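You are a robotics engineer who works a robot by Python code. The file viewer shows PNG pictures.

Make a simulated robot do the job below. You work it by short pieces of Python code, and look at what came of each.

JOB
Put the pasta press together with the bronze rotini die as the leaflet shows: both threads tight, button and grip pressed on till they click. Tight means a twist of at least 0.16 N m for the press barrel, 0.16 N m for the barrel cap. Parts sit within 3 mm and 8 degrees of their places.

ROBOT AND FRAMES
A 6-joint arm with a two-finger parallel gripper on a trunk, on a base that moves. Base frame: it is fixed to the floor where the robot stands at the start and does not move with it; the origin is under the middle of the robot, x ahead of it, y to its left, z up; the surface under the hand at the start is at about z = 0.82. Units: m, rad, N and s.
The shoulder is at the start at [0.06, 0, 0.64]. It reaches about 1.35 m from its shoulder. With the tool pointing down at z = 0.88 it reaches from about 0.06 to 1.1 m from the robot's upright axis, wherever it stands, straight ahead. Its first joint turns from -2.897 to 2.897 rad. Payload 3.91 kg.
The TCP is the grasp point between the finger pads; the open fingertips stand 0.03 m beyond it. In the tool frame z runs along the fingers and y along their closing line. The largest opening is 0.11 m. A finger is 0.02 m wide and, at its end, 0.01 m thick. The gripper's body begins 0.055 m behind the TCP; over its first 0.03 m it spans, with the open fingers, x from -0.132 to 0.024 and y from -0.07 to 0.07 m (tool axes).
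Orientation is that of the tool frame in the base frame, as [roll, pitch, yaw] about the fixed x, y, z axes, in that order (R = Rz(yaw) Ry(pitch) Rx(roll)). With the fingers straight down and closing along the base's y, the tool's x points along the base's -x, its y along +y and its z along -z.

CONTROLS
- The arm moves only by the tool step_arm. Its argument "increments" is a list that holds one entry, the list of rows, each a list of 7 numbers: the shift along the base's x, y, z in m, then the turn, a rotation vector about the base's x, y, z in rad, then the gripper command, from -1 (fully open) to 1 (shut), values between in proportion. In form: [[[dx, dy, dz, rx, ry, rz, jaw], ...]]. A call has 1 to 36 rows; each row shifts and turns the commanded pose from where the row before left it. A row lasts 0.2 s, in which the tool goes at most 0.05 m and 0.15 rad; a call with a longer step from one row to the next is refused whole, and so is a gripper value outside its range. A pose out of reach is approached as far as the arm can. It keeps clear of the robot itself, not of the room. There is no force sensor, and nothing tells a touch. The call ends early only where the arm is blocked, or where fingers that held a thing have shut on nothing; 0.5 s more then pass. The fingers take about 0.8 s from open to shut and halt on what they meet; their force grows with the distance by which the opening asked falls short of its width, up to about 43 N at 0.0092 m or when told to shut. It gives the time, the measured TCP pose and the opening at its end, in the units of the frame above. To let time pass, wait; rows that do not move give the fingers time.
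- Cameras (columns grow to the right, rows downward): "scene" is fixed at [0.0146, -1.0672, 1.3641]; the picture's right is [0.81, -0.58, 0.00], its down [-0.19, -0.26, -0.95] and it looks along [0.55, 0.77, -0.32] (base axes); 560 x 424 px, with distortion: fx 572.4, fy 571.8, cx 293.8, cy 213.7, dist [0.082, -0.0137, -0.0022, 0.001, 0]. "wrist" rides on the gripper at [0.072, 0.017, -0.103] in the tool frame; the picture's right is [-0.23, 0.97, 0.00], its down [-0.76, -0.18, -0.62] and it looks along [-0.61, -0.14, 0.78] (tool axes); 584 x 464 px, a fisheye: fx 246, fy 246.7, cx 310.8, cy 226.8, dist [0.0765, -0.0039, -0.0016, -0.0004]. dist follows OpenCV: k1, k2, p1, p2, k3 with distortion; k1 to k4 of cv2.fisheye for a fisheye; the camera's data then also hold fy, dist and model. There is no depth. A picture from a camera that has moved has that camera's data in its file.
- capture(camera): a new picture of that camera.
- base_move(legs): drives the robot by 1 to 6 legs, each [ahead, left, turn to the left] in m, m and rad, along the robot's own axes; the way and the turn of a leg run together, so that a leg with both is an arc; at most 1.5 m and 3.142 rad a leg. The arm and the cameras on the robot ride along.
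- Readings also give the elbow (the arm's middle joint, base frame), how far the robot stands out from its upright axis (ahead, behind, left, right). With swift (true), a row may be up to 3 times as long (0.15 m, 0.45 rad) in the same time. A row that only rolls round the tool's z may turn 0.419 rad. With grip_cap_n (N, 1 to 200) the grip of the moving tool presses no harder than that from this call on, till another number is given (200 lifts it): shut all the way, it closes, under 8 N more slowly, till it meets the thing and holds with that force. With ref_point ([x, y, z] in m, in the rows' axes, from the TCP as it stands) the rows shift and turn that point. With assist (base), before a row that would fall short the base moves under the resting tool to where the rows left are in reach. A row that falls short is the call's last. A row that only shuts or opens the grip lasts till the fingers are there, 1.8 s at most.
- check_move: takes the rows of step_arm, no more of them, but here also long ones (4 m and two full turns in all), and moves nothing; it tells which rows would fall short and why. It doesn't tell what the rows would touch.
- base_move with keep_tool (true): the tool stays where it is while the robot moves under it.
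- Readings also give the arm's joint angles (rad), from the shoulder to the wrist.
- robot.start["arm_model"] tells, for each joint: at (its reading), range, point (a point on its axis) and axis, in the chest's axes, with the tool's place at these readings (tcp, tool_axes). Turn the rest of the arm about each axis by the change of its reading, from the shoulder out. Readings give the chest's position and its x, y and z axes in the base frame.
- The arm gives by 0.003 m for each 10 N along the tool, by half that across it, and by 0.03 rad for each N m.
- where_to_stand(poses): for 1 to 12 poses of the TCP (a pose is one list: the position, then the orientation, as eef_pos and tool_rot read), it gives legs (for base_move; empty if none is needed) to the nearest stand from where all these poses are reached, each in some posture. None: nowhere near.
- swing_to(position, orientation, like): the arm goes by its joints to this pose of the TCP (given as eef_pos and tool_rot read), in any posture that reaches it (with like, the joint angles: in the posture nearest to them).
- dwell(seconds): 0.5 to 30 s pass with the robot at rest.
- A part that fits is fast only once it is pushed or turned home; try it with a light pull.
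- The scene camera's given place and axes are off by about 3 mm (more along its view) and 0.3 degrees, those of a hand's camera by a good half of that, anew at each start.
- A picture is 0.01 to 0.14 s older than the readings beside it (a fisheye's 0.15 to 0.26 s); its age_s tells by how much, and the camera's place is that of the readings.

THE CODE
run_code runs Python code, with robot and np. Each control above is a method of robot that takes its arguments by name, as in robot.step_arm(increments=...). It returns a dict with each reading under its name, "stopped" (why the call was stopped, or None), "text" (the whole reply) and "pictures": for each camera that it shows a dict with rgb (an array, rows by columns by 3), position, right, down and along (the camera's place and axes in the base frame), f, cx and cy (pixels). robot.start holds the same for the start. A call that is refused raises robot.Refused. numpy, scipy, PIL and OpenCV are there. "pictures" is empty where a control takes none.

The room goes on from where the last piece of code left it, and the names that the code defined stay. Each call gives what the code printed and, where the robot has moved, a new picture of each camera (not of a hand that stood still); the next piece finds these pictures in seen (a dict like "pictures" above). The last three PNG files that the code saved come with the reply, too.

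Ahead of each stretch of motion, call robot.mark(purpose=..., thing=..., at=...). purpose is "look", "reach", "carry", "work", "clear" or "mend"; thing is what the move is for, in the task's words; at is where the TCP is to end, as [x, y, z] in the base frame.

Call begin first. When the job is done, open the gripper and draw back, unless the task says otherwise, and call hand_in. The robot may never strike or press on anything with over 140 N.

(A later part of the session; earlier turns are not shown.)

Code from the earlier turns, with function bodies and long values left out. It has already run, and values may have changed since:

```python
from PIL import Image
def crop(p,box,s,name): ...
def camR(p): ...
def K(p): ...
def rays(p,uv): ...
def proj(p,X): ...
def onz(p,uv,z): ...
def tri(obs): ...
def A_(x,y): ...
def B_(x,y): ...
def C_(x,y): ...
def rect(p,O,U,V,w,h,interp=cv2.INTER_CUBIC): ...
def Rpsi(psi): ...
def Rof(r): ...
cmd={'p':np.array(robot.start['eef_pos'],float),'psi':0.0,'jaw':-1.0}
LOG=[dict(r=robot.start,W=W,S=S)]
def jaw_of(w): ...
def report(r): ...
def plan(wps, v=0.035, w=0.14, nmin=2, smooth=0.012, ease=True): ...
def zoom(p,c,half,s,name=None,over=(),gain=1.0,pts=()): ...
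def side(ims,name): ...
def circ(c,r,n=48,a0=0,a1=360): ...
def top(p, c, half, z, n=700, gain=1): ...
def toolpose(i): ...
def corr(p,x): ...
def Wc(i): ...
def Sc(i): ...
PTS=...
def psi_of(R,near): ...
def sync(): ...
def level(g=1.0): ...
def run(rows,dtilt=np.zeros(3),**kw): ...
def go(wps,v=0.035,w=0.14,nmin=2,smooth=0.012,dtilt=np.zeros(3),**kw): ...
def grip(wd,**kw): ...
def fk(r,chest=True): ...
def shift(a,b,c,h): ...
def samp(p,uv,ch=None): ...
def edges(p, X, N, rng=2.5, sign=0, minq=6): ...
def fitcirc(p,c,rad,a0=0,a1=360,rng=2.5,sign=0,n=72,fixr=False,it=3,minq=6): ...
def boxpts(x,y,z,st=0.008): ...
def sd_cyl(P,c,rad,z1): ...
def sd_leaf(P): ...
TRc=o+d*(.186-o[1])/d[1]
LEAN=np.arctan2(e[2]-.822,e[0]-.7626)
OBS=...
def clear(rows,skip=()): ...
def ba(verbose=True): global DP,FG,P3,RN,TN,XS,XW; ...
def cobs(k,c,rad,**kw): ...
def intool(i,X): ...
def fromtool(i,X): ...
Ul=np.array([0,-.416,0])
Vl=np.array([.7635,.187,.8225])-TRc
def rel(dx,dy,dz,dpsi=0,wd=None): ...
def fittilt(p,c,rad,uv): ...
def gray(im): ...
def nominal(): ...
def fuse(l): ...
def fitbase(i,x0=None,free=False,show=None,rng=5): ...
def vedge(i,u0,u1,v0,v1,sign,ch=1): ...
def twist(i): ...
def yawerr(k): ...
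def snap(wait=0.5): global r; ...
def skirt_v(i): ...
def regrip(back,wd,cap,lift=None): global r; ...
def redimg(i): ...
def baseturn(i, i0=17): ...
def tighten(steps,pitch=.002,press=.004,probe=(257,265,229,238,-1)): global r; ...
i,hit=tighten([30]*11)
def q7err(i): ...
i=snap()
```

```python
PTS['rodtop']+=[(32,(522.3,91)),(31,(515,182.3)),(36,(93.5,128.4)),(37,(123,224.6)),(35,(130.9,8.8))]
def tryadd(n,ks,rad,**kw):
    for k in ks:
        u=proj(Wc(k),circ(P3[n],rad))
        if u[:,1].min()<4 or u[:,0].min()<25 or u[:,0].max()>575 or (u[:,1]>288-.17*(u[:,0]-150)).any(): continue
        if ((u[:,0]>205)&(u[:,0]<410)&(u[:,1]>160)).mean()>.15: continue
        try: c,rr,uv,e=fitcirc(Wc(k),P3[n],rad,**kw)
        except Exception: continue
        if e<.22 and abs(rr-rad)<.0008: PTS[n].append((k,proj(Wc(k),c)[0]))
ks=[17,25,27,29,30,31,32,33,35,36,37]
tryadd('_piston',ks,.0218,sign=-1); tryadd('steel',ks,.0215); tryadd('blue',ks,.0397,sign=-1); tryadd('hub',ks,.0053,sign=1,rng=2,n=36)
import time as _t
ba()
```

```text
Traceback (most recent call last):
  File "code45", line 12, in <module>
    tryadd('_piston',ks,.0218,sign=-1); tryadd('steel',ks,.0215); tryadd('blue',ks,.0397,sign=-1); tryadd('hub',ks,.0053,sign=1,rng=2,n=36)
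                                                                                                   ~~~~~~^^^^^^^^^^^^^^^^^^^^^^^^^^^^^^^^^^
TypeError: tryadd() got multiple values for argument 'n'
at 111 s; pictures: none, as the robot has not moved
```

```python
tryadd('hub',ks,.0053,sign=1,rng=2)
ba()
def hexp(c,af,ang,n=6):
    # ang: direction of a flat's normal, degrees
    V=[np.array([c[0]+af/np.sqrt(3)*np.cos(np.radians(ang+30+60*j)),c[1]+af/np.sqrt(3)*np.sin(np.radians(ang+30+60*j)),c[2]]) for j in range(7)]
    return np.array([V[j]+(V[j+1]-V[j])*s/n for j in range(6) for s in range(n)])
ims=[]
for k in (35,32,36):
    uv=dict([(a,b) for a,b in PTS['rodtop']])[k]; c=onz(Wc(k),uv,P3['rodtop'][2]); ims.append(top(Wc(k),c,.012,c[2]-.012,480))
side(ims,'a.png')
```

```text
XW [ 0.0008 -0.001  -0.0007 -0.0053 -0.0002  0.0009] [0.0003 0.0004 0.0006 0.0015 0.0012 0.0012]
XS [-0.0007  0.0016 -0.0062 -0.0011  0.0066 -0.0001] FG [0.0095 0.0299 0.0006] cost 54.4744967554565 TN [ 0.0724  0.0168 -0.1036]
blue [ 0.6755 -0.1637  0.846 ] [0.0004 0.0005 0.0008] [(1, [0.3, -0.2]), (0, [-0.0, 0.1]), ('s', [-0.3, 0.4]), (17, [0.4, 0.2]), (30, [0.0, 0.2]), (31, [-0.1, 0.1]), (32, [-0.1, 0.0]), (37, [-0.2, -0.0])]
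hub [ 0.6013 -0.1132  0.8333] [0.0004 0.0004 0.0008] [(1, [0.4, -0.3]), (0, [0.0, 0.2]), ('s', [0.0, 0.1]), (10, [0.3, -0.0]), (5, [0.7, 0.1]), (17, [-0.1, 0.2]), (25, [0.2, -0.0]), (27, [0.2, 0.2]), (31, [-0.1, -0.0]), (32, [-0.0, -0.2]), (33, [0.1, -0.0])]
rodtop [0.6784 0.1346 0.9699] [0.0003 0.0004 0.0006] [(0, [0.8, 0.4]), (2, [-0.7, 0.2]), ('s', [-0.0, 0.3]), (16, [-0.2, 0.3]), (32, [-0.3, 0.4]), (31, [-0.0, -1.3]), (36, [0.1, 0.3]), (37, [0.3, -0.2]), (35, [0.1, -0.3])]
steel [0.6572 0.2497 0.8329] [0.0005 0.0007 0.0008] [(0, [0.0, -0.0]), (2, [0.6, -0.0]), ('s', [-0.3, -0.5]), (16, [0.4, -0.4]), (31, [0.3, 0.2]), (32, [0.3, -0.1])]
pin [ 0.6022 -0.181   0.8574] [0.0005 0.0006 0.0009] [(0, [0.1, -0.5]), ('s', [0.0, -0.1]), (1, [0.1, 0.8]), (10, [-0.3, 0.1])]
c1 [ 0.621  -0.0674  0.8331] [0.0005 0.0005 0.0011] [(0, [-0.1, 0.7]), ('s', [-0.6, 0.3]), (1, [-0.2, -0.0])]
c3 [ 0.768  -0.078   0.8325] [0.0006 0.0005 0.0012] [(0, [0.6, -0.0]), ('s', [0.3, 0.2]), (1, [-0.2, 0.2])]
_die [0.8837 0.0508 0.8323] [0.0004 0.0004 0.0008] [(1, [-0.0, -0.1]), (2, [0.0, -0.0]), (3, [0.0, 0.0]), ('s', [-0.1, -0.5])]
_die2 [0.8981 0.0108 0.8316] [0.0004 0.0003 0.0007] [(5, [-0.1, 0.0]), (6, [0.0, 0.0]), ('s', [0.1, -0.3]), (7, [-0.1, 0.0])]
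_ring [0.7001 0.0005 0.8998] [0.0003 0.0003 0.0006] [(0, [-0.2, 0.0]), (1, [0.0, -0.1]), (5, [-0.0, 0.0]), ('s', [-0.0, -0.4])]
_ledge [0.7001 0.0004 0.8957] [0.0003 0.0003 0.0007] [(0, [0.1, -0.0]), (1, [-0.0, 0.1]), (5, [0.0, -0.0])]
leafc [0.7642 0.1884 0.8226] [0.0007 0.0005 0.0008] [(3, [-0.2, -0.3]), (0, [-0.1, 0.2]), ('s', [0.3, 0.8]), (2, [-0.1, 0.5])]
_piston [0.6788 0.1343 0.8345] [0.0003 0.0003 0.0006] [(0, [-0.1, -0.2]), (2, [0.0, -0.1]), (3, [-0.1, 0.1]), (4, [0.0, -0.0]), (5, [-0.1, -0.0]), ('s', [-0.0, -0.2]), (31, [-0.1, 0.1]), (32, [-0.1, -0.0]), (36, [-0.1, -0.2]), (37, [0.1, -0.0])]
cap [0.6947 0.4346 0.846 ] [0.0011 0.0033 0.0019] [(16, [0.0, -0.1]), ('s', [-0.1, -0.1])]
grip [0.6915 0.3269 0.8592] [0.0008 0.0021 0.0015] [(16, [0.0, 0.1]), (0, [0.2, -0.0]), ('s', [0.3, 0.3])]
[ 0.3 -0.2 -0.2  0.8 -0.6  0.5  1.1 -1.2 -0.2 -0.2  1.3 -0.4  0.1  0.6  0.8  0.7  0.4 -0.4  1.   0.1 -1.3 -0.8]
0 [ 0.2  0.2 -0.1 -0.2  0.7  0.2]
1 [ 0.4 -1.   0.5  0.2  0.9 -1.9]
2 [-0.5  2.1 -2.  -2.2 -0.  -0.1]
3 [-0.2  0.2 -0.7 -0.4 -1.  -0.3]
4 [ 0.1 -0.1  0.1  0.2  0.3  0.1]
5 [-0.3  0.1  0.2 -0.1 -0.4 -0.3]
6 [ 1.   0.3  0.1 -0.2  0.4  0.1]
7 [-0.7  0.   0.  -0.  -0.5 -0.1]
10 [ 0.6  0.1  0.3 -0.3  0.3  0.1]
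16 [ 0.2  0.6 -0.   0.3  1.2  0.4]
17 [ 0.2  0.4 -0.  -0.5  0.3  0.5]
25 [ 0.1 -0.  -0.1  0.1  0.2  0. ]
27 [ 0.2  0.1  0.1 -0.2  0.1  0.3]
30 [-0.   0.1  0.1 -0.2  0.1 -0.1]
31 [-0.4 -0.6  0.   0.  -0.4 -0.6]
32 [-0.6  0.2  0.4  0.  -0.9  0. ]
33 [ 0.1 -0.   0.   0.   0.1  0. ]
35 [ 0.3 -0.4 -0.2  0.3  0.   0.3]
36 [-0.3 -0.2 -0.4  1.  -0.6 -0.1]
37 [ 0.3 -0.4  0.4  0.3  0.5  0.3]
at 111 s; pictures: a.png
```

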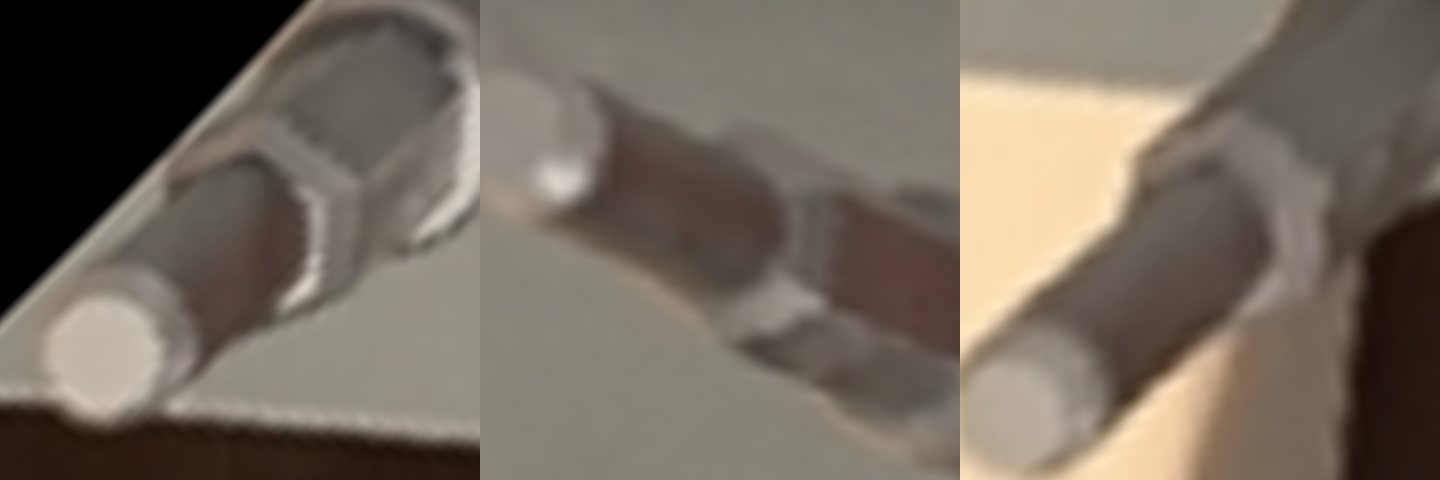

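```python
OBS['barrel']=((.7002,.0003),.027,1.002)
robot.mark(purpose='clear',thing='press barrel',at=[0.700,0.0,1.05])
r=run([[0,0,.003,0,0,0.015,jaw_of(.05)],[0,0,.002,0,0,0.01,jaw_of(.066)],[0,0,0.002,0,0,0,jaw_of(.076)]])
print(r['opening']); assert r['opening']>.068
rows=plan([(0.7005,0.0,1.055,60,.076),(0.69,0.075,1.062,80,.06),(0.679,0.1344,1.02,96,.045),(0.679,0.1344,0.95,98,.036)],smooth=.015)
if clear(rows)>0.004:
    robot.mark(purpose='reach',thing='plunger',at=[0.679,0.134,0.95])
    r=run(rows); i=snap()
    c,rad,uv,e=fitcirc(Wc(i),P3['_piston'],.0218,sign=-1,rng=4); print(c,rad,e,intool(i,c))
    side([zoom(Wc(i),(310,180),80,6,gain=1.3,pts=uv,over=[circ(P3['rodtop'],.003,12)]),zoom(Sc(i),(245,215),40,8,gain=1.3)],'a.png')
    print(vedge(i,257,265,229,238,-1),baseturn(i))
```

```text
0.0761
11 rows; clearances {'rod': (0.009, 'fing', 10), 'barrel': (0.011, 'fing', 1)}
LOG 53 t 115.6 tool [0.6784 0.1341 0.9529] err mm [-0.6 -0.3  2.9] psi 97.84 (cmd 98.00) zaxis [ 0.0015 -0.0016] open 0.0351 q7 -1.491 None
[0.6793 0.1338 0.8345] 0.021519900389734607 0.17684134881167796 [ 0.0002 -0.0007  0.1184]
234.52 0.02
at 116 s; pictures: scene, wrist, a.png
```

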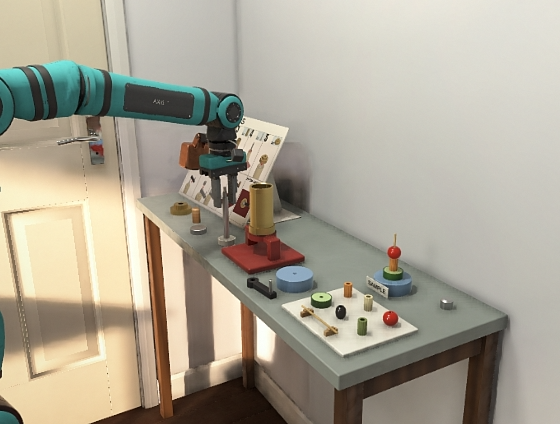

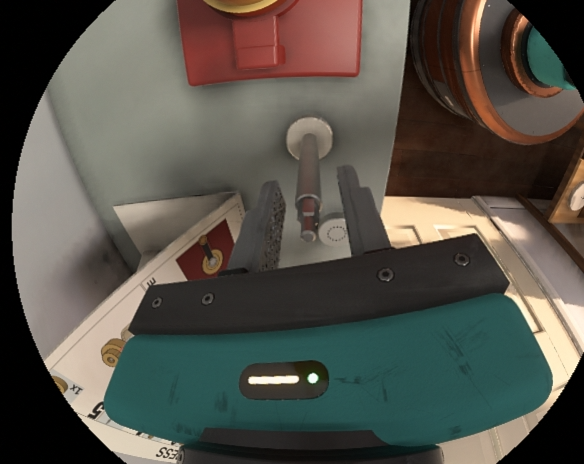

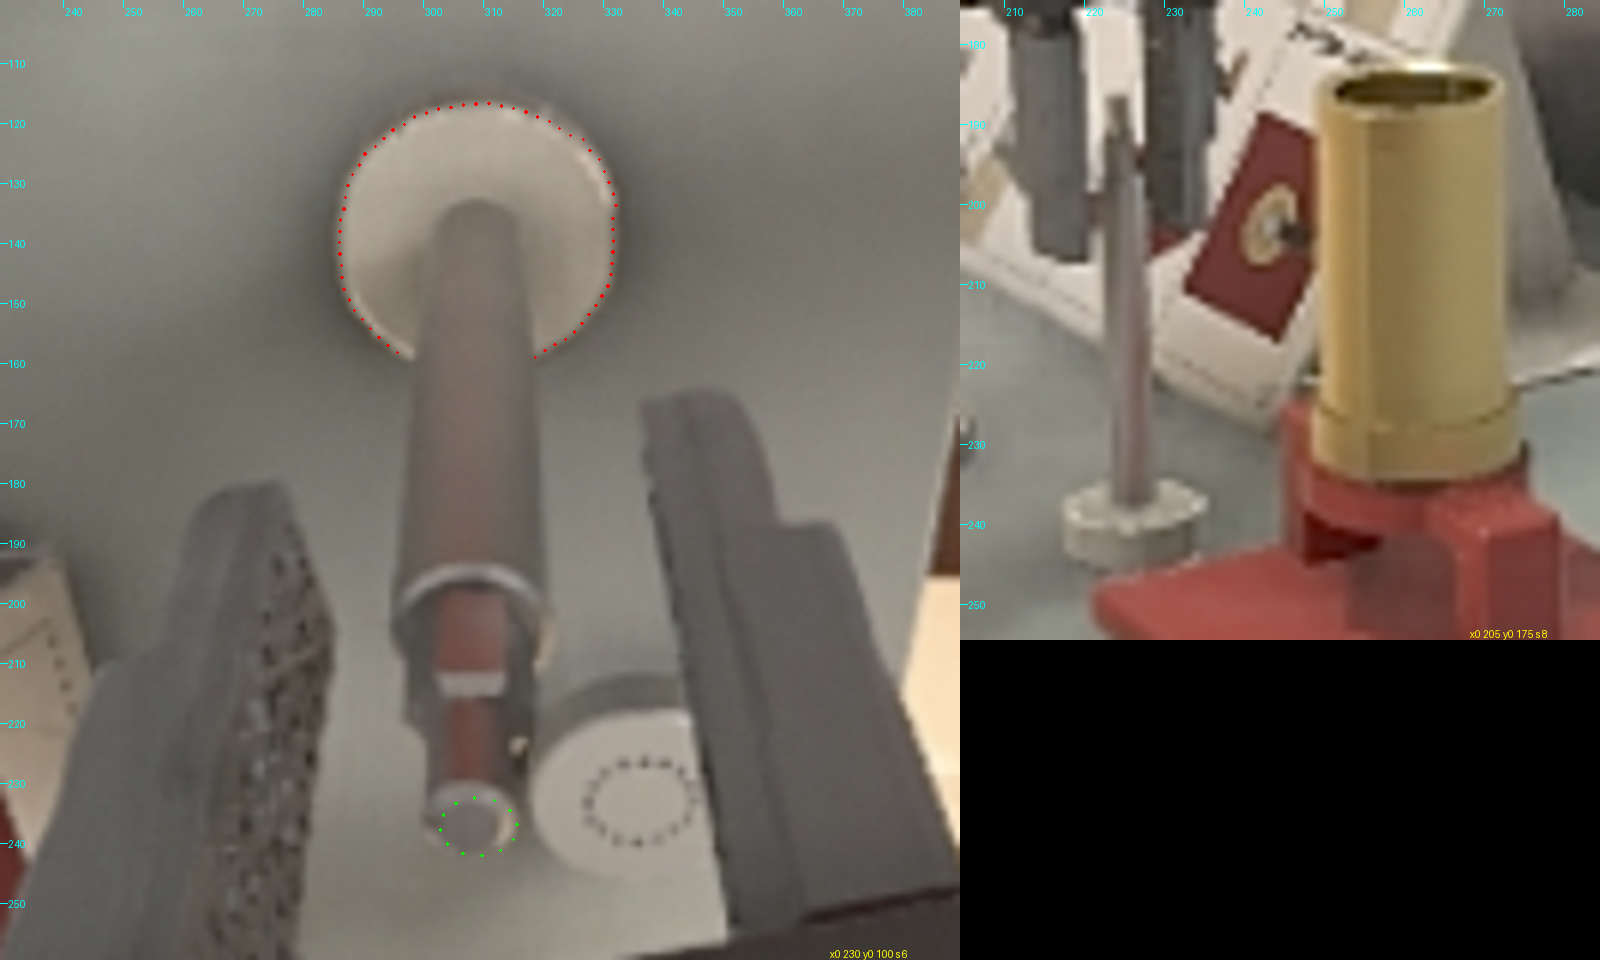

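```python
sync()
r=run([[.0007,0,-.0025,0,0,0,jaw_of(.026)],[0,0,0,0,0,0,jaw_of(.022)],[0,0,0,0,0,0,1]],grip_cap_n=200); i=snap()
c,rad,uv,e=fitcirc(Wc(i),P3['_piston'],.0215,sign=-1,rng=4); PIS=intool(i,c); print(c,rad,e,PIS)
assert 0.009<r['opening']<0.016
rows=plan([(0.679,0.13,1.06,115),(0.684,0.095,1.16,135),(0.698,0.012,1.165,155),(0.7001,0.0004,1.143,158)],v=.03,smooth=.02)
a=np.array(rows); P=cmd['p']+np.cumsum(a[:,:3],0); print('piston clearance',sd_cyl(P-[0,0,.13],(.7,0),.027+.022,1.002).min())
if clear(rows,skip=['rod'])>0.004:
    robot.mark(purpose='carry',thing='plunger',at=[0.700,0.0,1.042])
    r=run(rows); i=snap(); del OBS['rod']
    c,rad,uv,e=fitcirc(Wc(i),fromtool(i,PIS),.0215,rng=2.5); print(c,rad,e,intool(i,c))
    side([zoom(Wc(i),(310,135),40,12,gain=1.3,pts=uv,over=[circ((.7001,.0004,1.001),.027)]),zoom(Sc(i),(260,180),20,16,gain=1.3)],'a.png')
```

```text
LOG 54 t 117.7 tool [0.6797 0.1345 0.9506] err mm [0.6 0.4 0.2] psi 97.86 (cmd 97.84) zaxis [-0.0002 -0.0008] open 0.0137 q7 -1.494 None
[0.6796 0.1346 0.8345] 0.021861317191656713 0.19751946469692694 [-0.0001 -0.      0.116 ]
piston clearance 0.010999999999999899
13 rows; clearances {}
LOG 55 t 121.7 tool [0.7005 0.0007 1.1445] err mm [0.4 0.3 1.5] psi 157.86 (cmd 158.00) zaxis [ 0.0028 -0.0003] open 0.0137 q7 -2.758 None
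[0.7014 0.0002 1.0285] 0.022140225252417697 0.20799096179856258 [0.0007 0.0003 0.116 ]
at 122 s; pictures: scene, wrist, a.png
```

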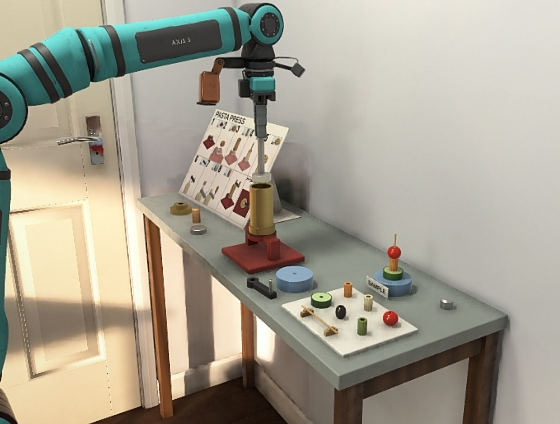

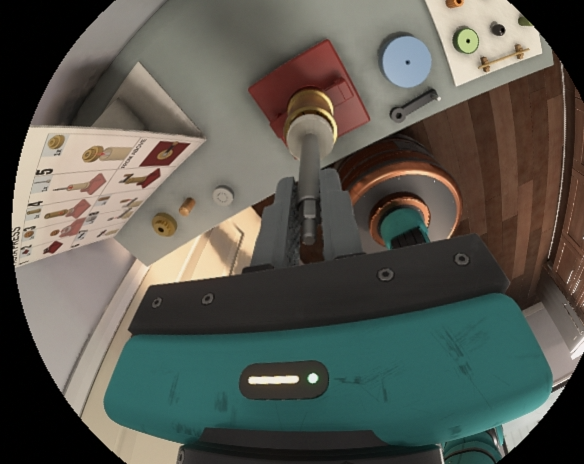

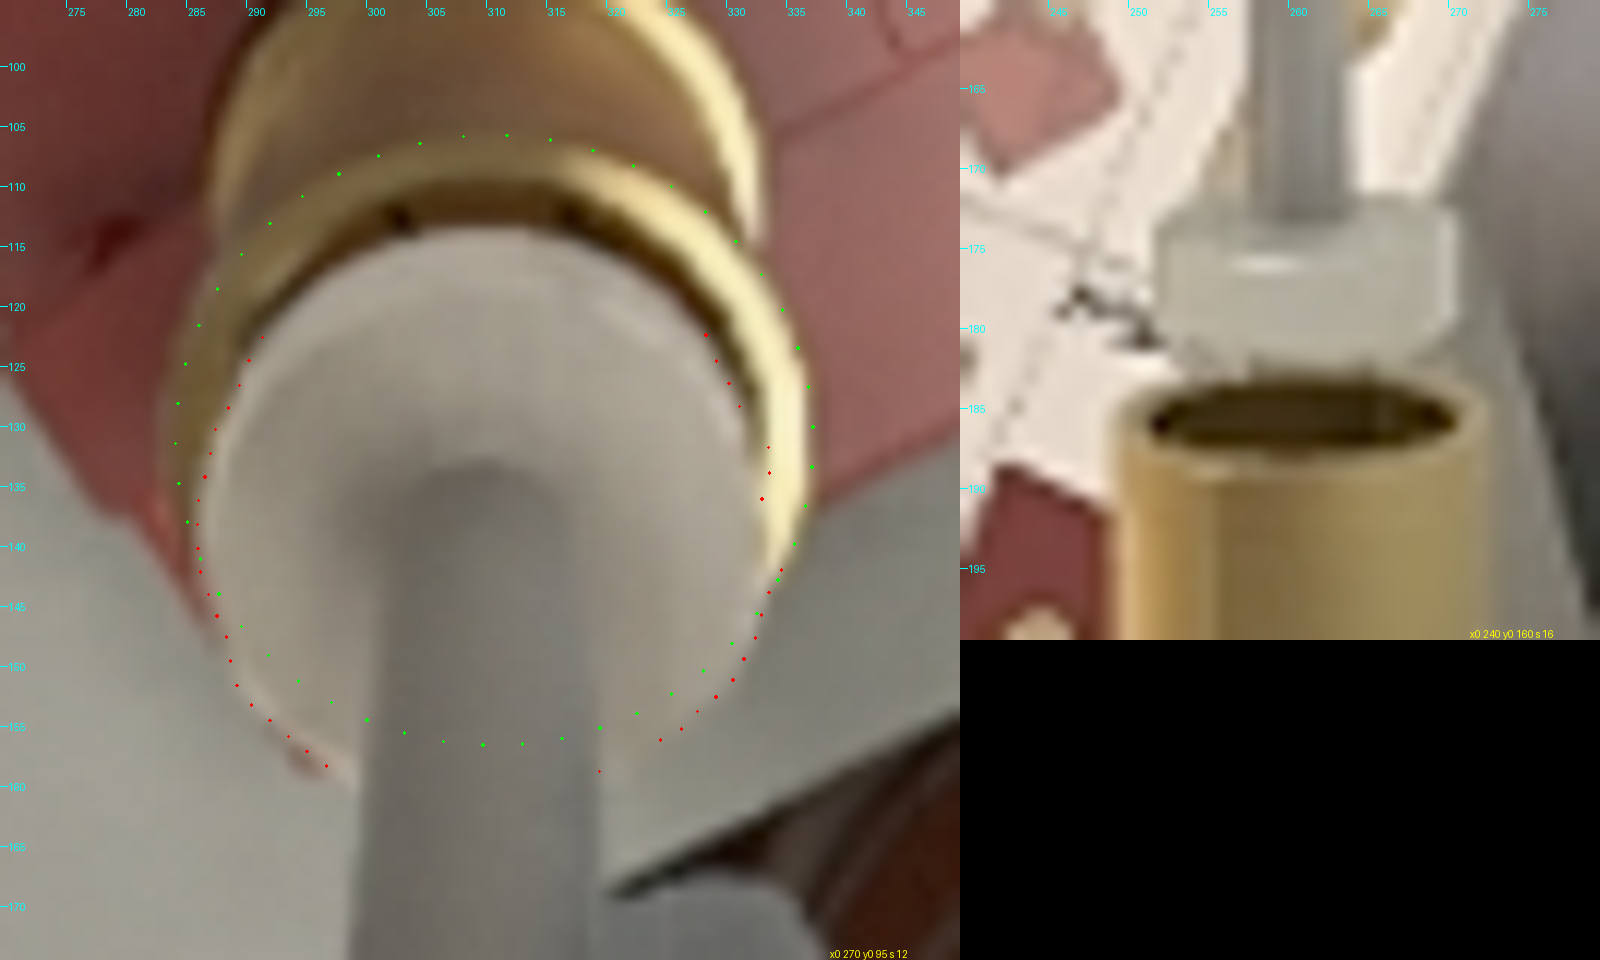

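```python
Image.fromarray(rect(Wc(55),TRc-Ul-0.12*Vl,Ul,Vl*1.12,1248,1000)).save('c.png')
sync()
r=go([rel(-.0004,.0004,-.008),rel(-.0004,.0004,-.022)],v=0.007,smooth=.003); i=snap(0)
if toolpose(i)[0][2]-cmd['p'][2]<.003:
    r=go([(cmd['p'][0],cmd['p'][1],1.048,np.degrees(cmd['psi']))],v=0.011); i=snap(0)
    if toolpose(i)[0][2]-cmd['p'][2]<.003:
        r=go([rel(0,0,-.0085)],v=0.003); i=snap()
side([zoom(Wc(i),(310,185),60,8,gain=1.3),zoom(Sc(i),(260,180),25,12,gain=1.3)],'a.png')
```

```text
LOG 56 t 123.1 tool [0.6989 0.0007 1.1221] err mm [-1.2 -0.4 -0.4] psi 157.88 (cmd 157.86) zaxis [0.0042 0.0003] open 0.0137 q7 -2.756 None
LOG 57 t 125.3 tool [0.7012 0.0006 1.0479] err mm [ 1.  -0.5 -0.1] psi 157.86 (cmd 157.86) zaxis [ 0.0021 -0.001 ] open 0.0137 q7 -2.754 None
LOG 58 t 127.1 tool [0.6989 0.0008 1.0404] err mm [-1.2 -0.3  0.9] psi 157.92 (cmd 157.86) zaxis [0.0041 0.0013] open 0.0137 q7 -2.756 None
at 127 s; pictures: scene, wrist, c.png, a.png
```

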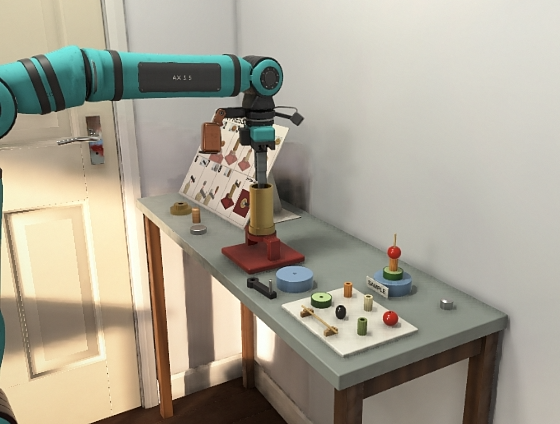

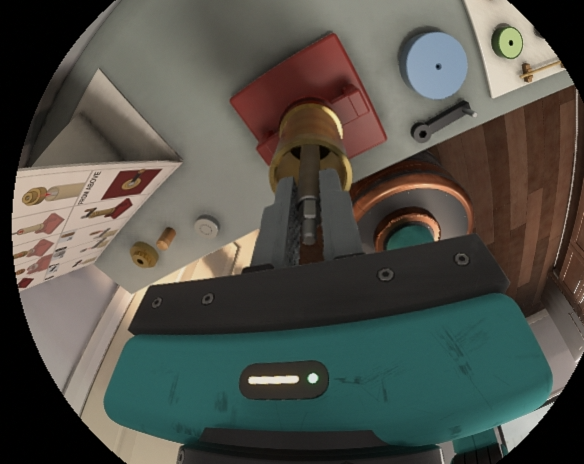

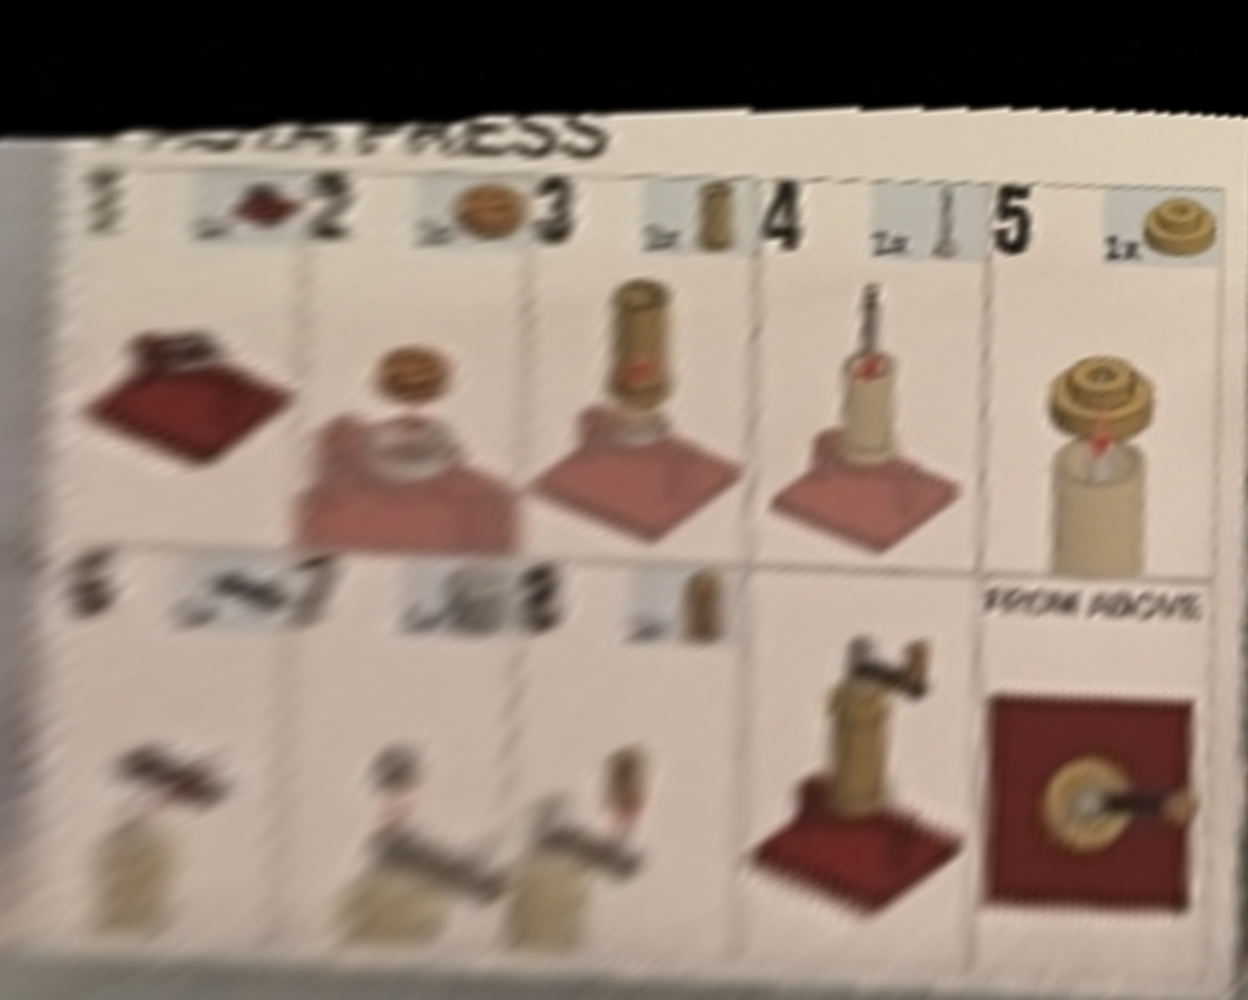

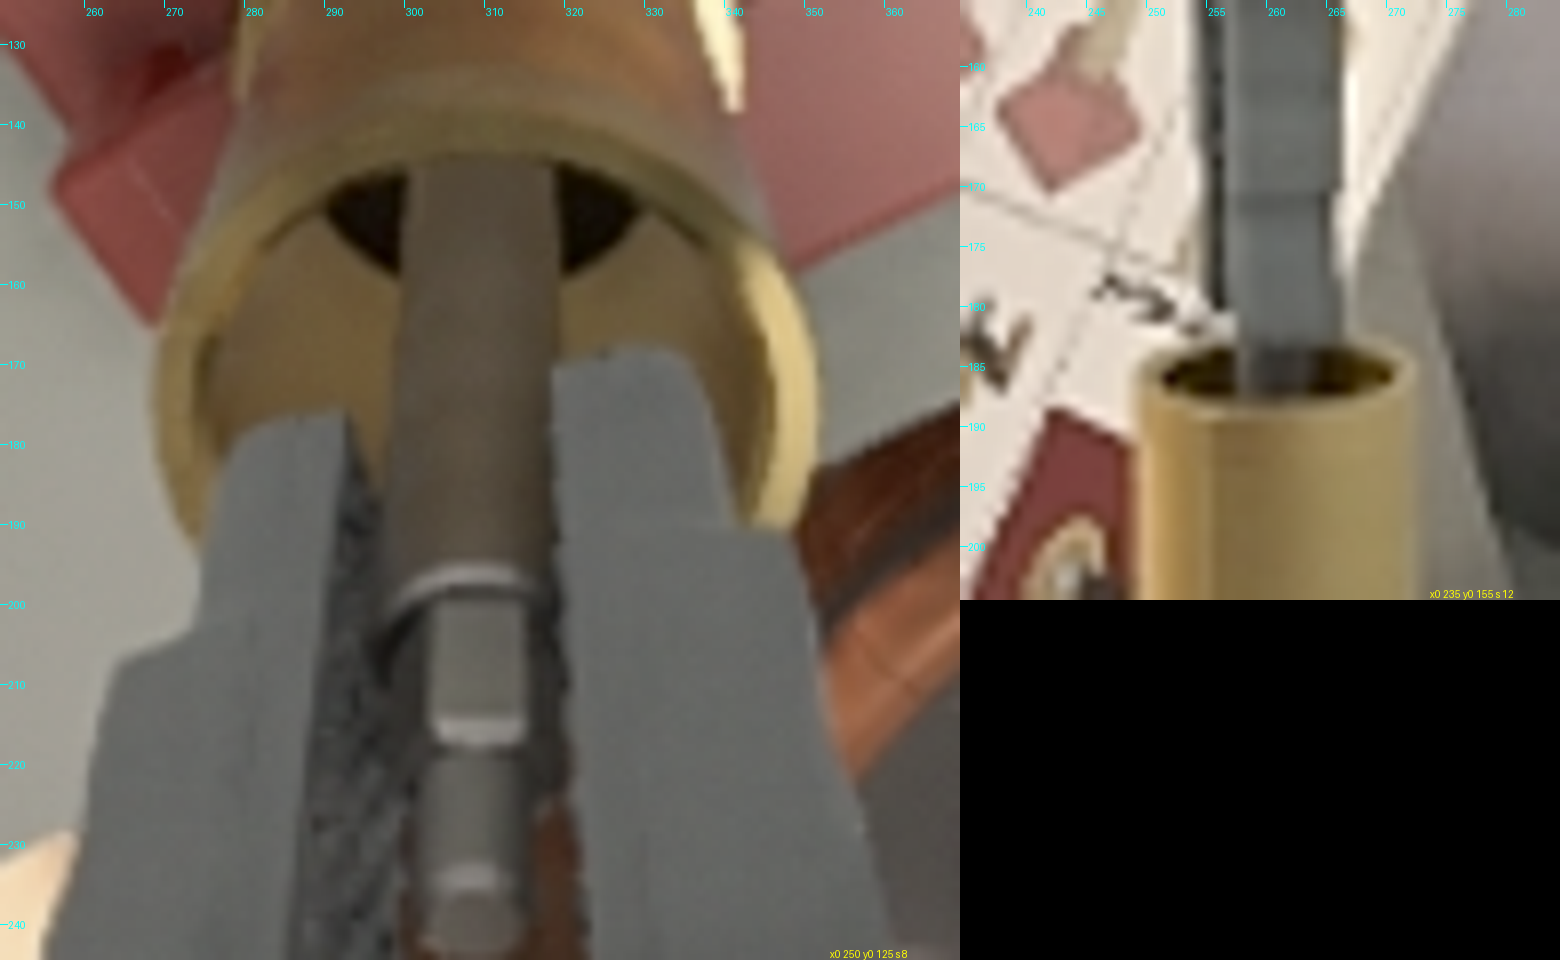

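```python
robot.mark(purpose='clear',thing='plunger',at=[0.700,0.0,1.11])
r=run([[0,0,0,0,0,0,jaw_of(.012)],[0,0,0,0,0,0,jaw_of(.024)],[0,0,0,0,0,0,jaw_of(.04)]]); i=snap()
side([zoom(Wc(i),(310,195),60,8,gain=1.3),zoom(Wc(i),(155,248),25,12,gain=1.3)],'a.png')
side([zoom(Wc(55),(172,218),25,12,gain=1.3),zoom(Wc(37),(55,155),35,9,gain=1.3)],'b.png')
```

```text
LOG 59 t 128.8 tool [0.6997 0.001  1.0399] err mm [-0.5 -0.1  0.4] psi 158.00 (cmd 157.86) zaxis [ 0.0017 -0.0026] open 0.0402 q7 -2.756 None
at 129 s; pictures: scene, wrist, a.png, b.png
```

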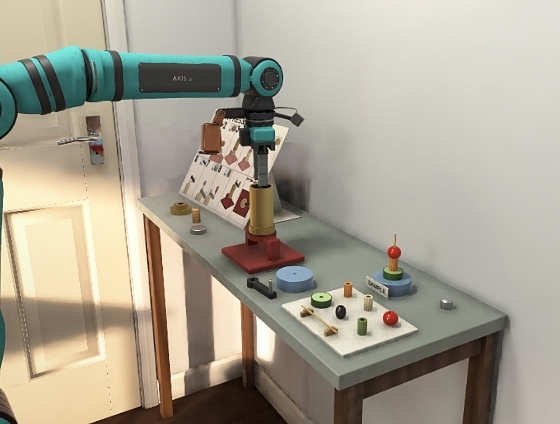

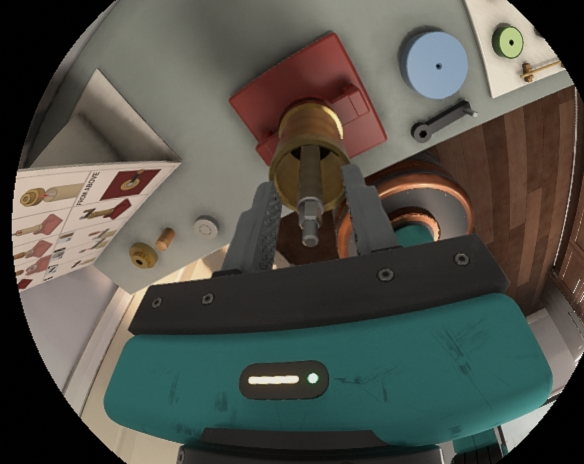

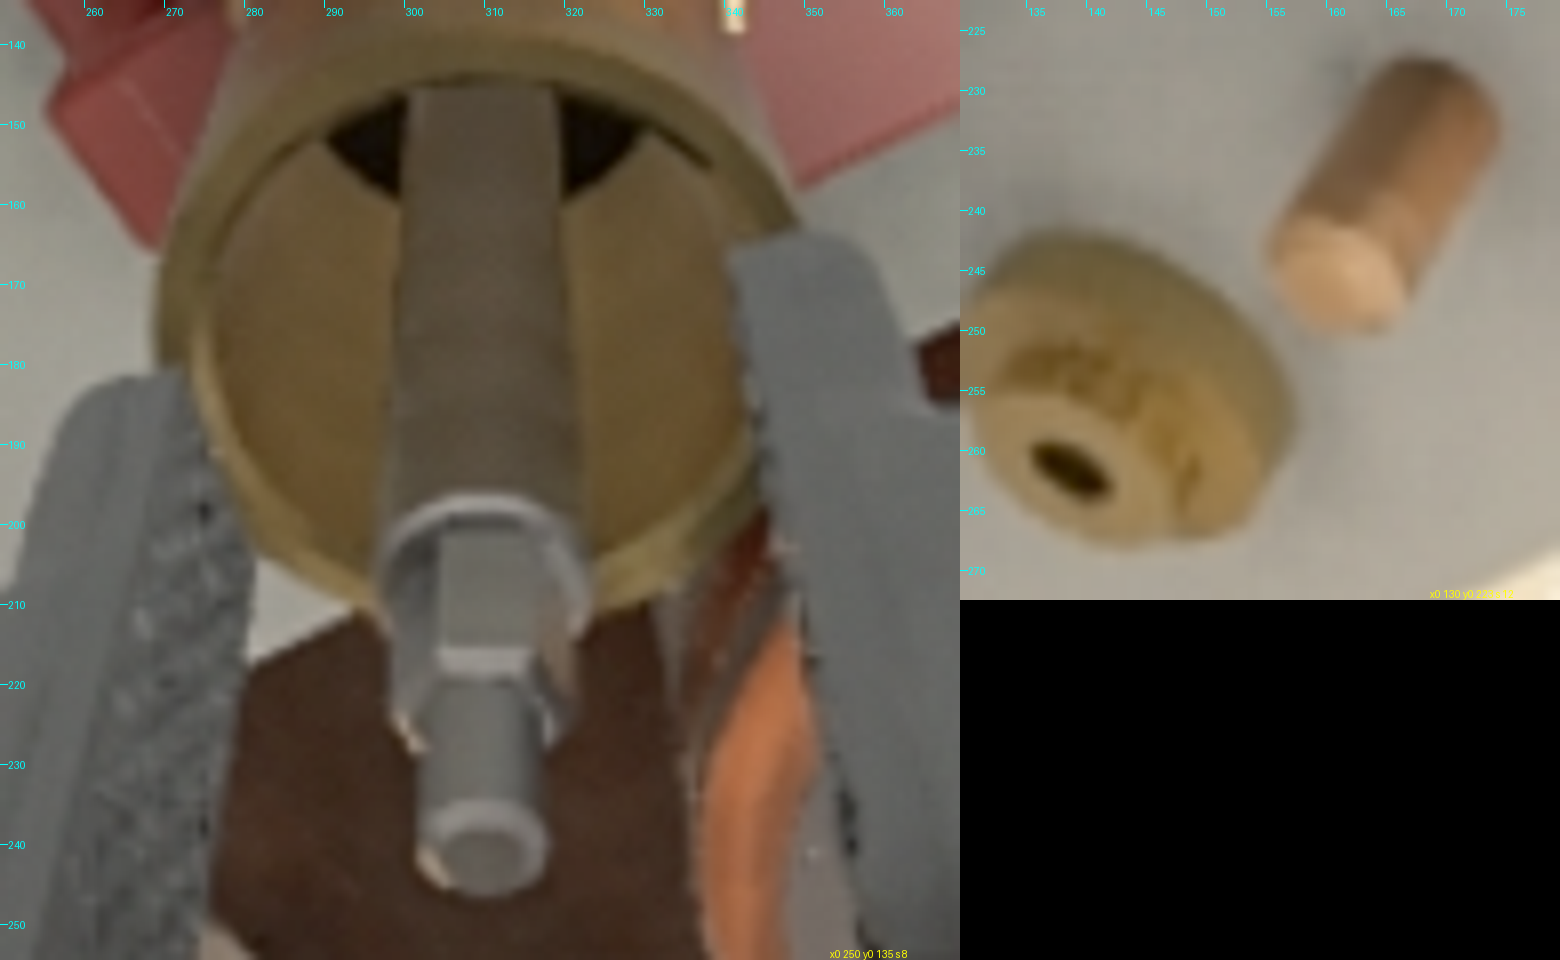

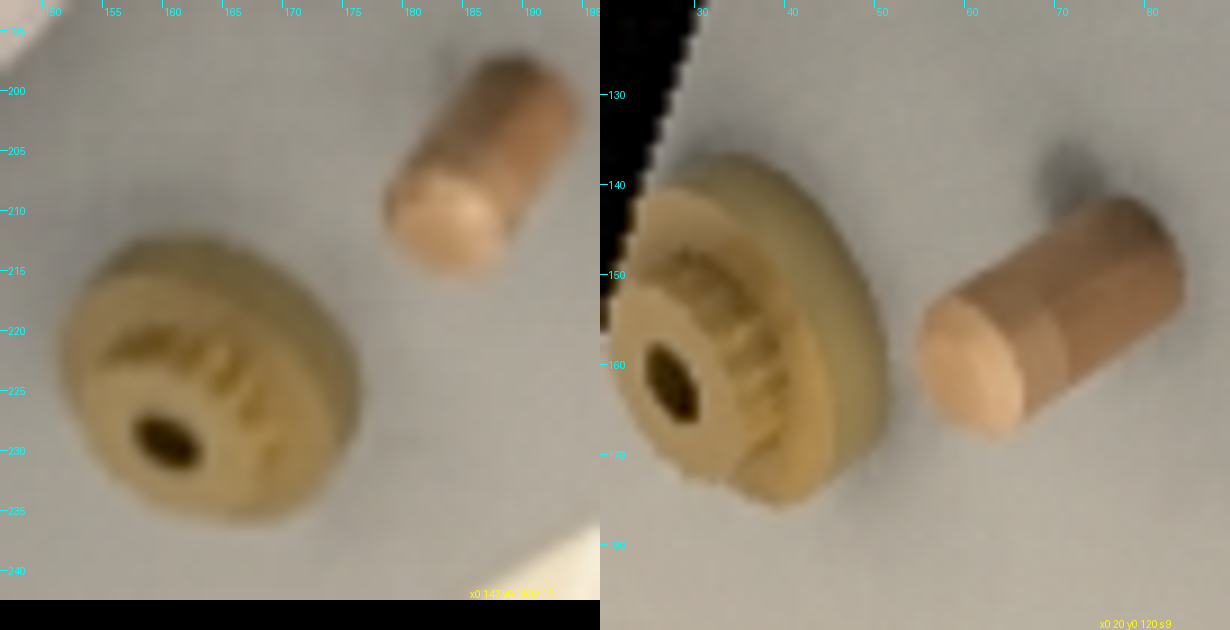

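```python
PTS['cap']+=[(59,(138.8,261.7)),(55,(160.4,229.3)),(37,(27.5,162))]; PTS['grip']+=[(59,(160.3,246.3)),(55,(183.3,211.6)),(37,(60,160.8))]
def tr(n): return tri([(Sc(0) if k=='s' else Wc(k),uv) for k,uv in PTS[n]])
cap,e=tr('cap'); print(cap,e); print(tr('grip'))
print('rod top',onz(Wc(59),(310,241.9),1.0605))
OBS['rod']=((.700,0),.008,1.061); OBS['cap']=(tuple(cap[:2]),.032,.848); OBS['grip']=((.6915,.327),.012,.86)
sync()
rows=plan([(0.70,0.003,1.115,158,.05),(0.697,0.15,1.11,156,.07),(cap[0],cap[1]-.02,0.96,150,.09),(cap[0],cap[1],0.895,150,.09)],v=.04,smooth=.02)
if clear(rows)>0.004:
    robot.mark(purpose='reach',thing='barrel cap',at=[float(cap[0]),float(cap[1]),0.853])
    r=run(rows); i=snap()
    c,rad,uv,e=fitcirc(Wc(i),cap,.008,sign=1,rng=5); print(c,rad,e,intool(i,c))
    side([zoom(Wc(i),(310,165),60,8,gain=1.3,pts=uv),zoom(Sc(i),(182,200),25,12,gain=1.3)],'a.png')
```

```text
[0.6953 0.4358 0.8457] [array([ 0.1, -0.1]), array([-0.1, -0.1]), array([-0.1, -0.2]), array([0.3, 0.2]), array([-0.1, -0.4])]
(array([0.6921, 0.3294, 0.8586]), [array([-0.4,  0.3]), array([1. , 0.3]), array([0.1, 0.2]), array([ 0.4, -0.6]), array([ 0.4, -0. ]), array([ 0.2, -0.3])])
rod top [0.6993 0.0008 1.0605]
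17 rows; clearances {'cap': (0.021, 'fing', 16), 'barrel': (0.025, 'fing', 0), 'rod': (0.012, 'fing', 0)}
LOG 60 t 133.9 tool [0.6968 0.4361 0.8935] err mm [ 1.5  0.3 -1.5] psi 150.25 (cmd 150.00) zaxis [ 0.0048 -0.0035] open 0.0894 q7 -2.018 None
[0.6942 0.4328 0.8457] 0.007880011547385941 0.07711484171876465 [-0.0009  0.0041  0.0478]
at 134 s; pictures: scene, wrist, a.png
```

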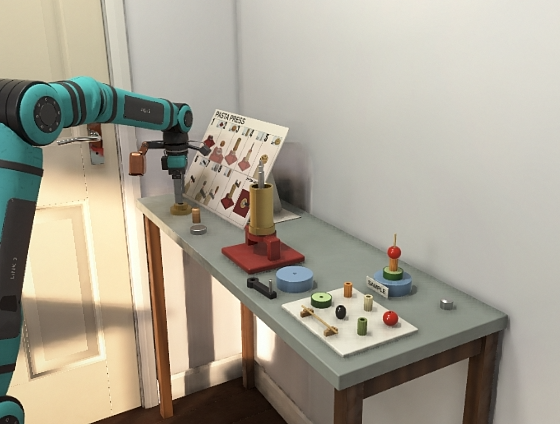

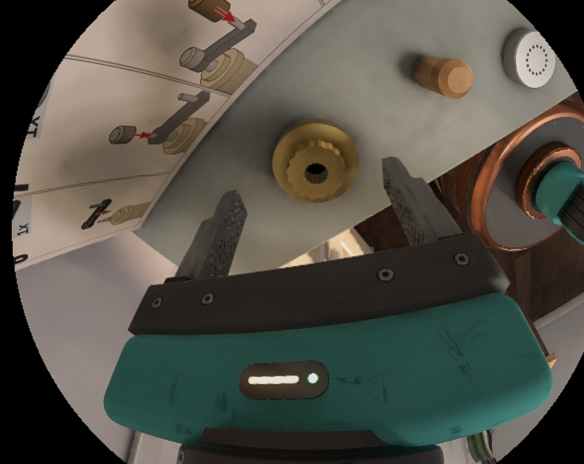

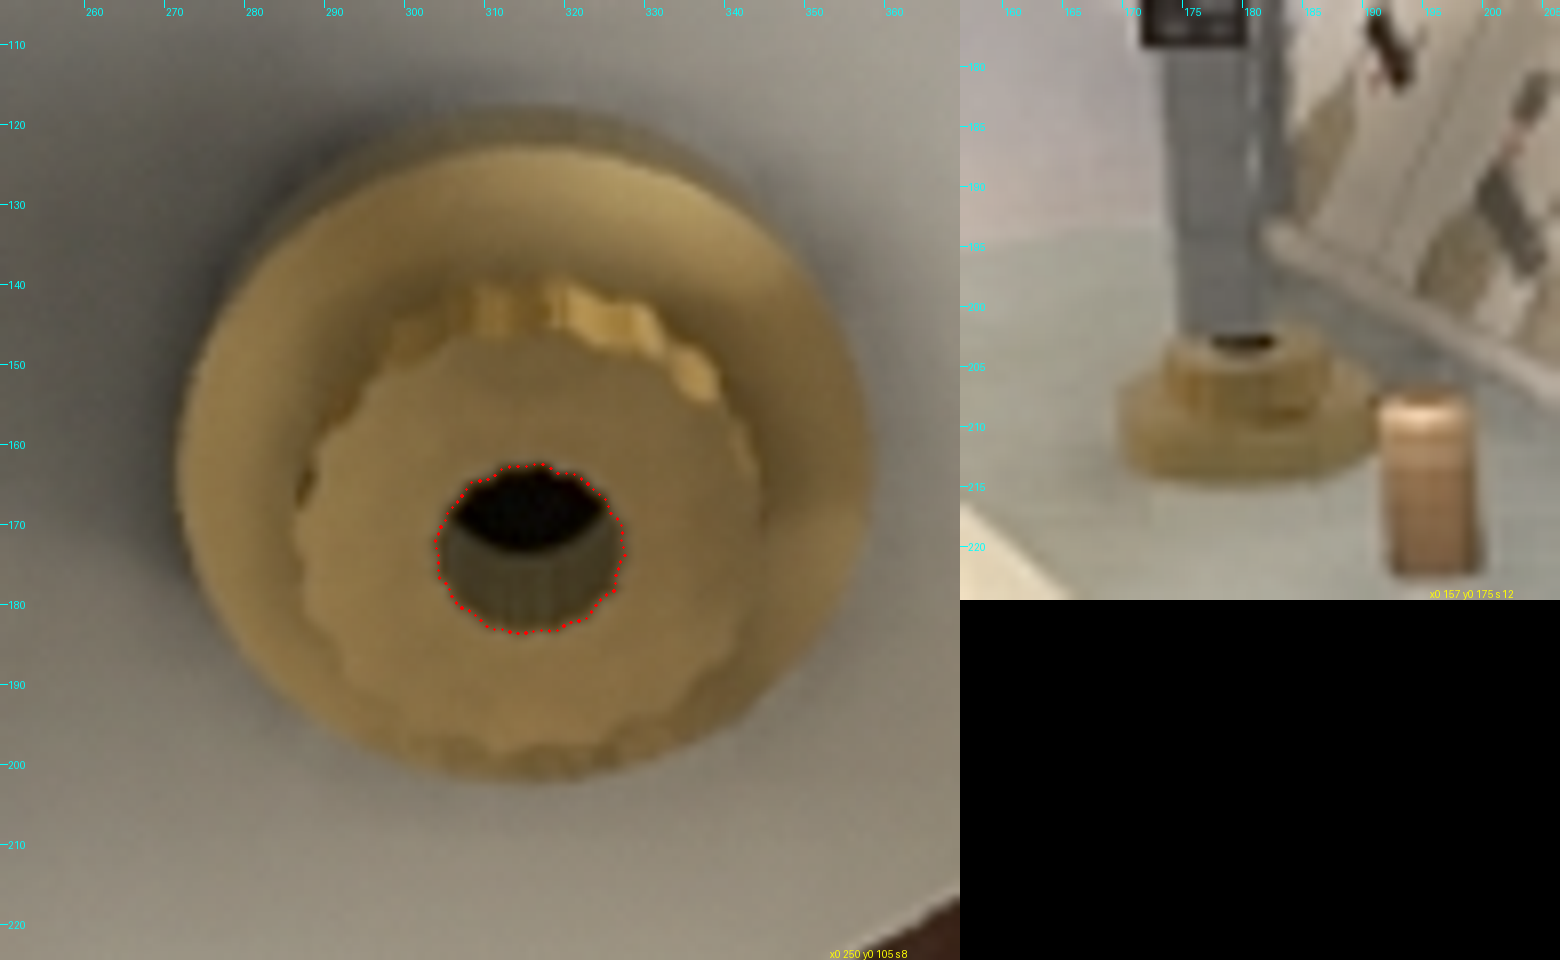

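```python
PTS['cap']+=[(60,proj(Wc(60),c)[0])]; cap,e=tr('cap'); print(cap,e)
for z in (.834,.836,.838): print(fitcirc(Wc(60),(cap[0],cap[1],z),.031,rng=4,sign=-1)[:2])
print(fitcirc(Wc(60),cap,.008,sign=1,rng=3)[:2])
zoom(Wc(60),(445,76),40,10,'a.png',gain=1.3)
B0=np.array([.7642,.1884,.8226]); B1=onz(Wc(60),(133,231),.8226); print(B1)
up=np.array([np.cos(LEAN),0,np.sin(LEAN)])
Image.fromarray(rect(Wc(60),B1+up*.14,(B0-B1)*.66,-up*.14,1380,700)).save('b.png')
```

```text
[0.6952 0.4334 0.847 ] [array([0.2, 0. ]), array([ 0.2, -0.4]), array([ 0.1, -0.2]), array([0.6, 0.1]), array([ 0. , -0.1]), array([-1.7,  0.3])]
(array([0.6944, 0.4327, 0.834 ]), np.float64(0.03138335387601194))
(array([0.6951, 0.4321, 0.836 ]), np.float64(0.031016681610956096))
(array([0.6958, 0.4315, 0.838 ]), np.float64(0.03059943530820215))
(array([0.6947, 0.4324, 0.847 ]), np.float64(0.007814963462846805))
[0.7746 0.6226 0.8226]
at 134 s; pictures: a.png, b.png
```

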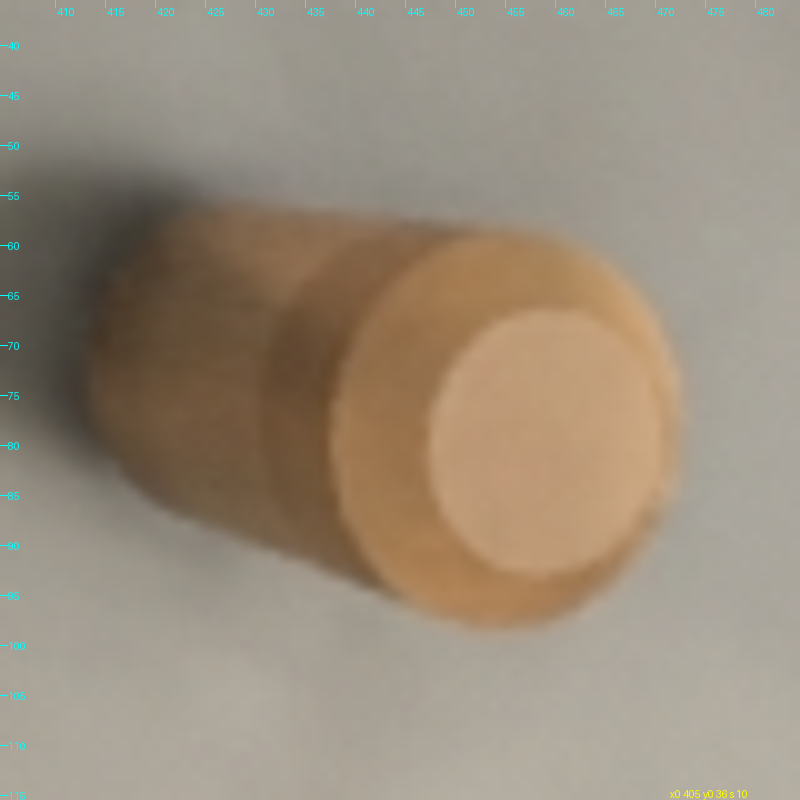

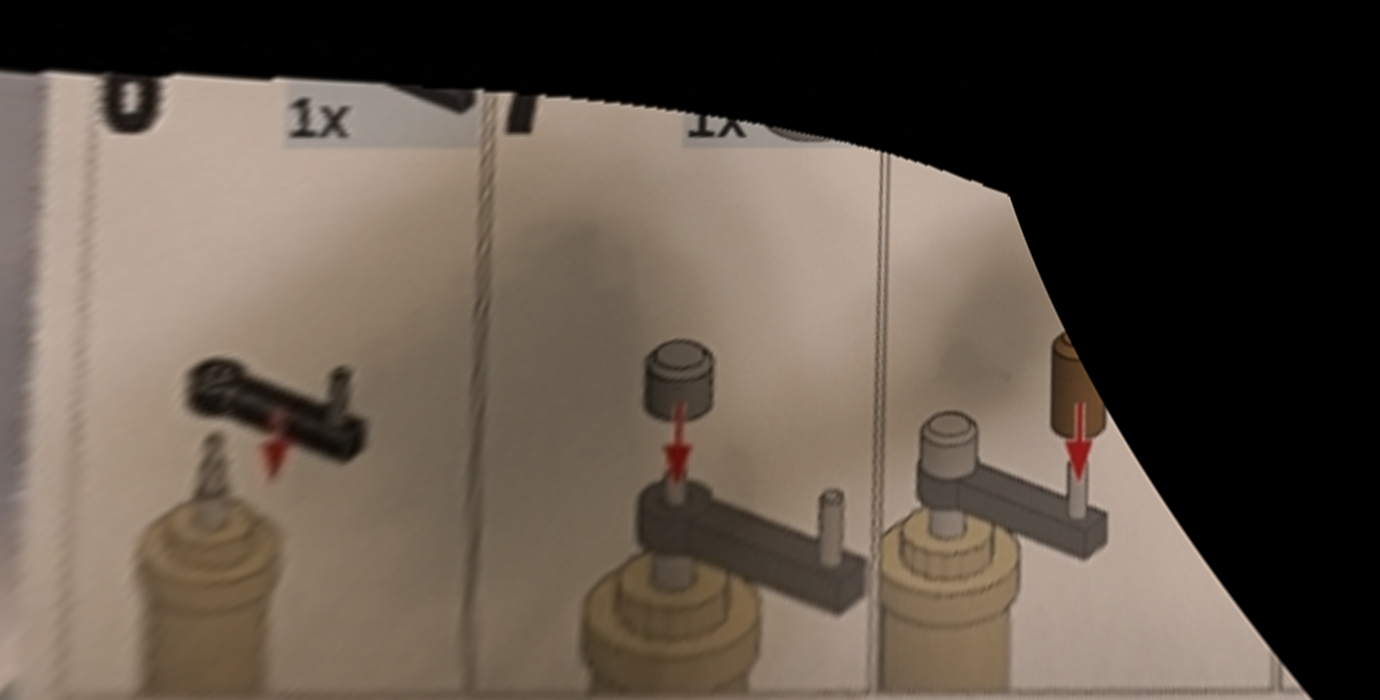

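```python
PTS['grip']+=[(60,(458.9,79.8))]; print(tr('grip'))
sync()
r=go([(0.6947,0.4324,0.875,150,.082),(0.6947,0.4324,0.8532,150,.078)],v=.014,dtilt=[.001,.003,0]); cmd['tilt']=np.zeros(3); i=snap()
c,rad,uv,e=fitcirc(Wc(i),(.6948,.4324,.847),.0078,sign=1,rng=5); print(c,rad,e,intool(i,c))
c2,rad2,uv2,e=fitcirc(Wc(i),(c[0],c[1],.835),.0312,rng=3); print(c2,rad2,e,intool(i,c2))
zoom(Wc(i),(310,190),70,7,'a.png',gain=1.3,pts=np.r_[uv,uv2])
```

```text
(array([0.692 , 0.3281, 0.8595]), [array([-0.2,  0.4]), array([1. , 0.4]), array([0.2, 0. ]), array([ 0.5, -0.5]), array([ 0.6, -0. ]), array([0.3, 0. ]), array([-1.7, -0.8])])
LOG 61 t 136.0 tool [0.694  0.4336 0.8523] err mm [-0.7  1.2 -0.9] psi 149.52 (cmd 150.00) zaxis [-0.0002 -0.0039] open 0.0774 q7 -2.009 None
[0.6951 0.4332 0.847 ] 0.007794351751657868 0.11721037929086994 [ 0.0011 -0.0002  0.0053]
[0.6952 0.4333 0.835 ] 0.03095511909593226 0.07621754547162789 [ 0.0011 -0.0004  0.0173]
at 136 s; pictures: scene, wrist, a.png
```

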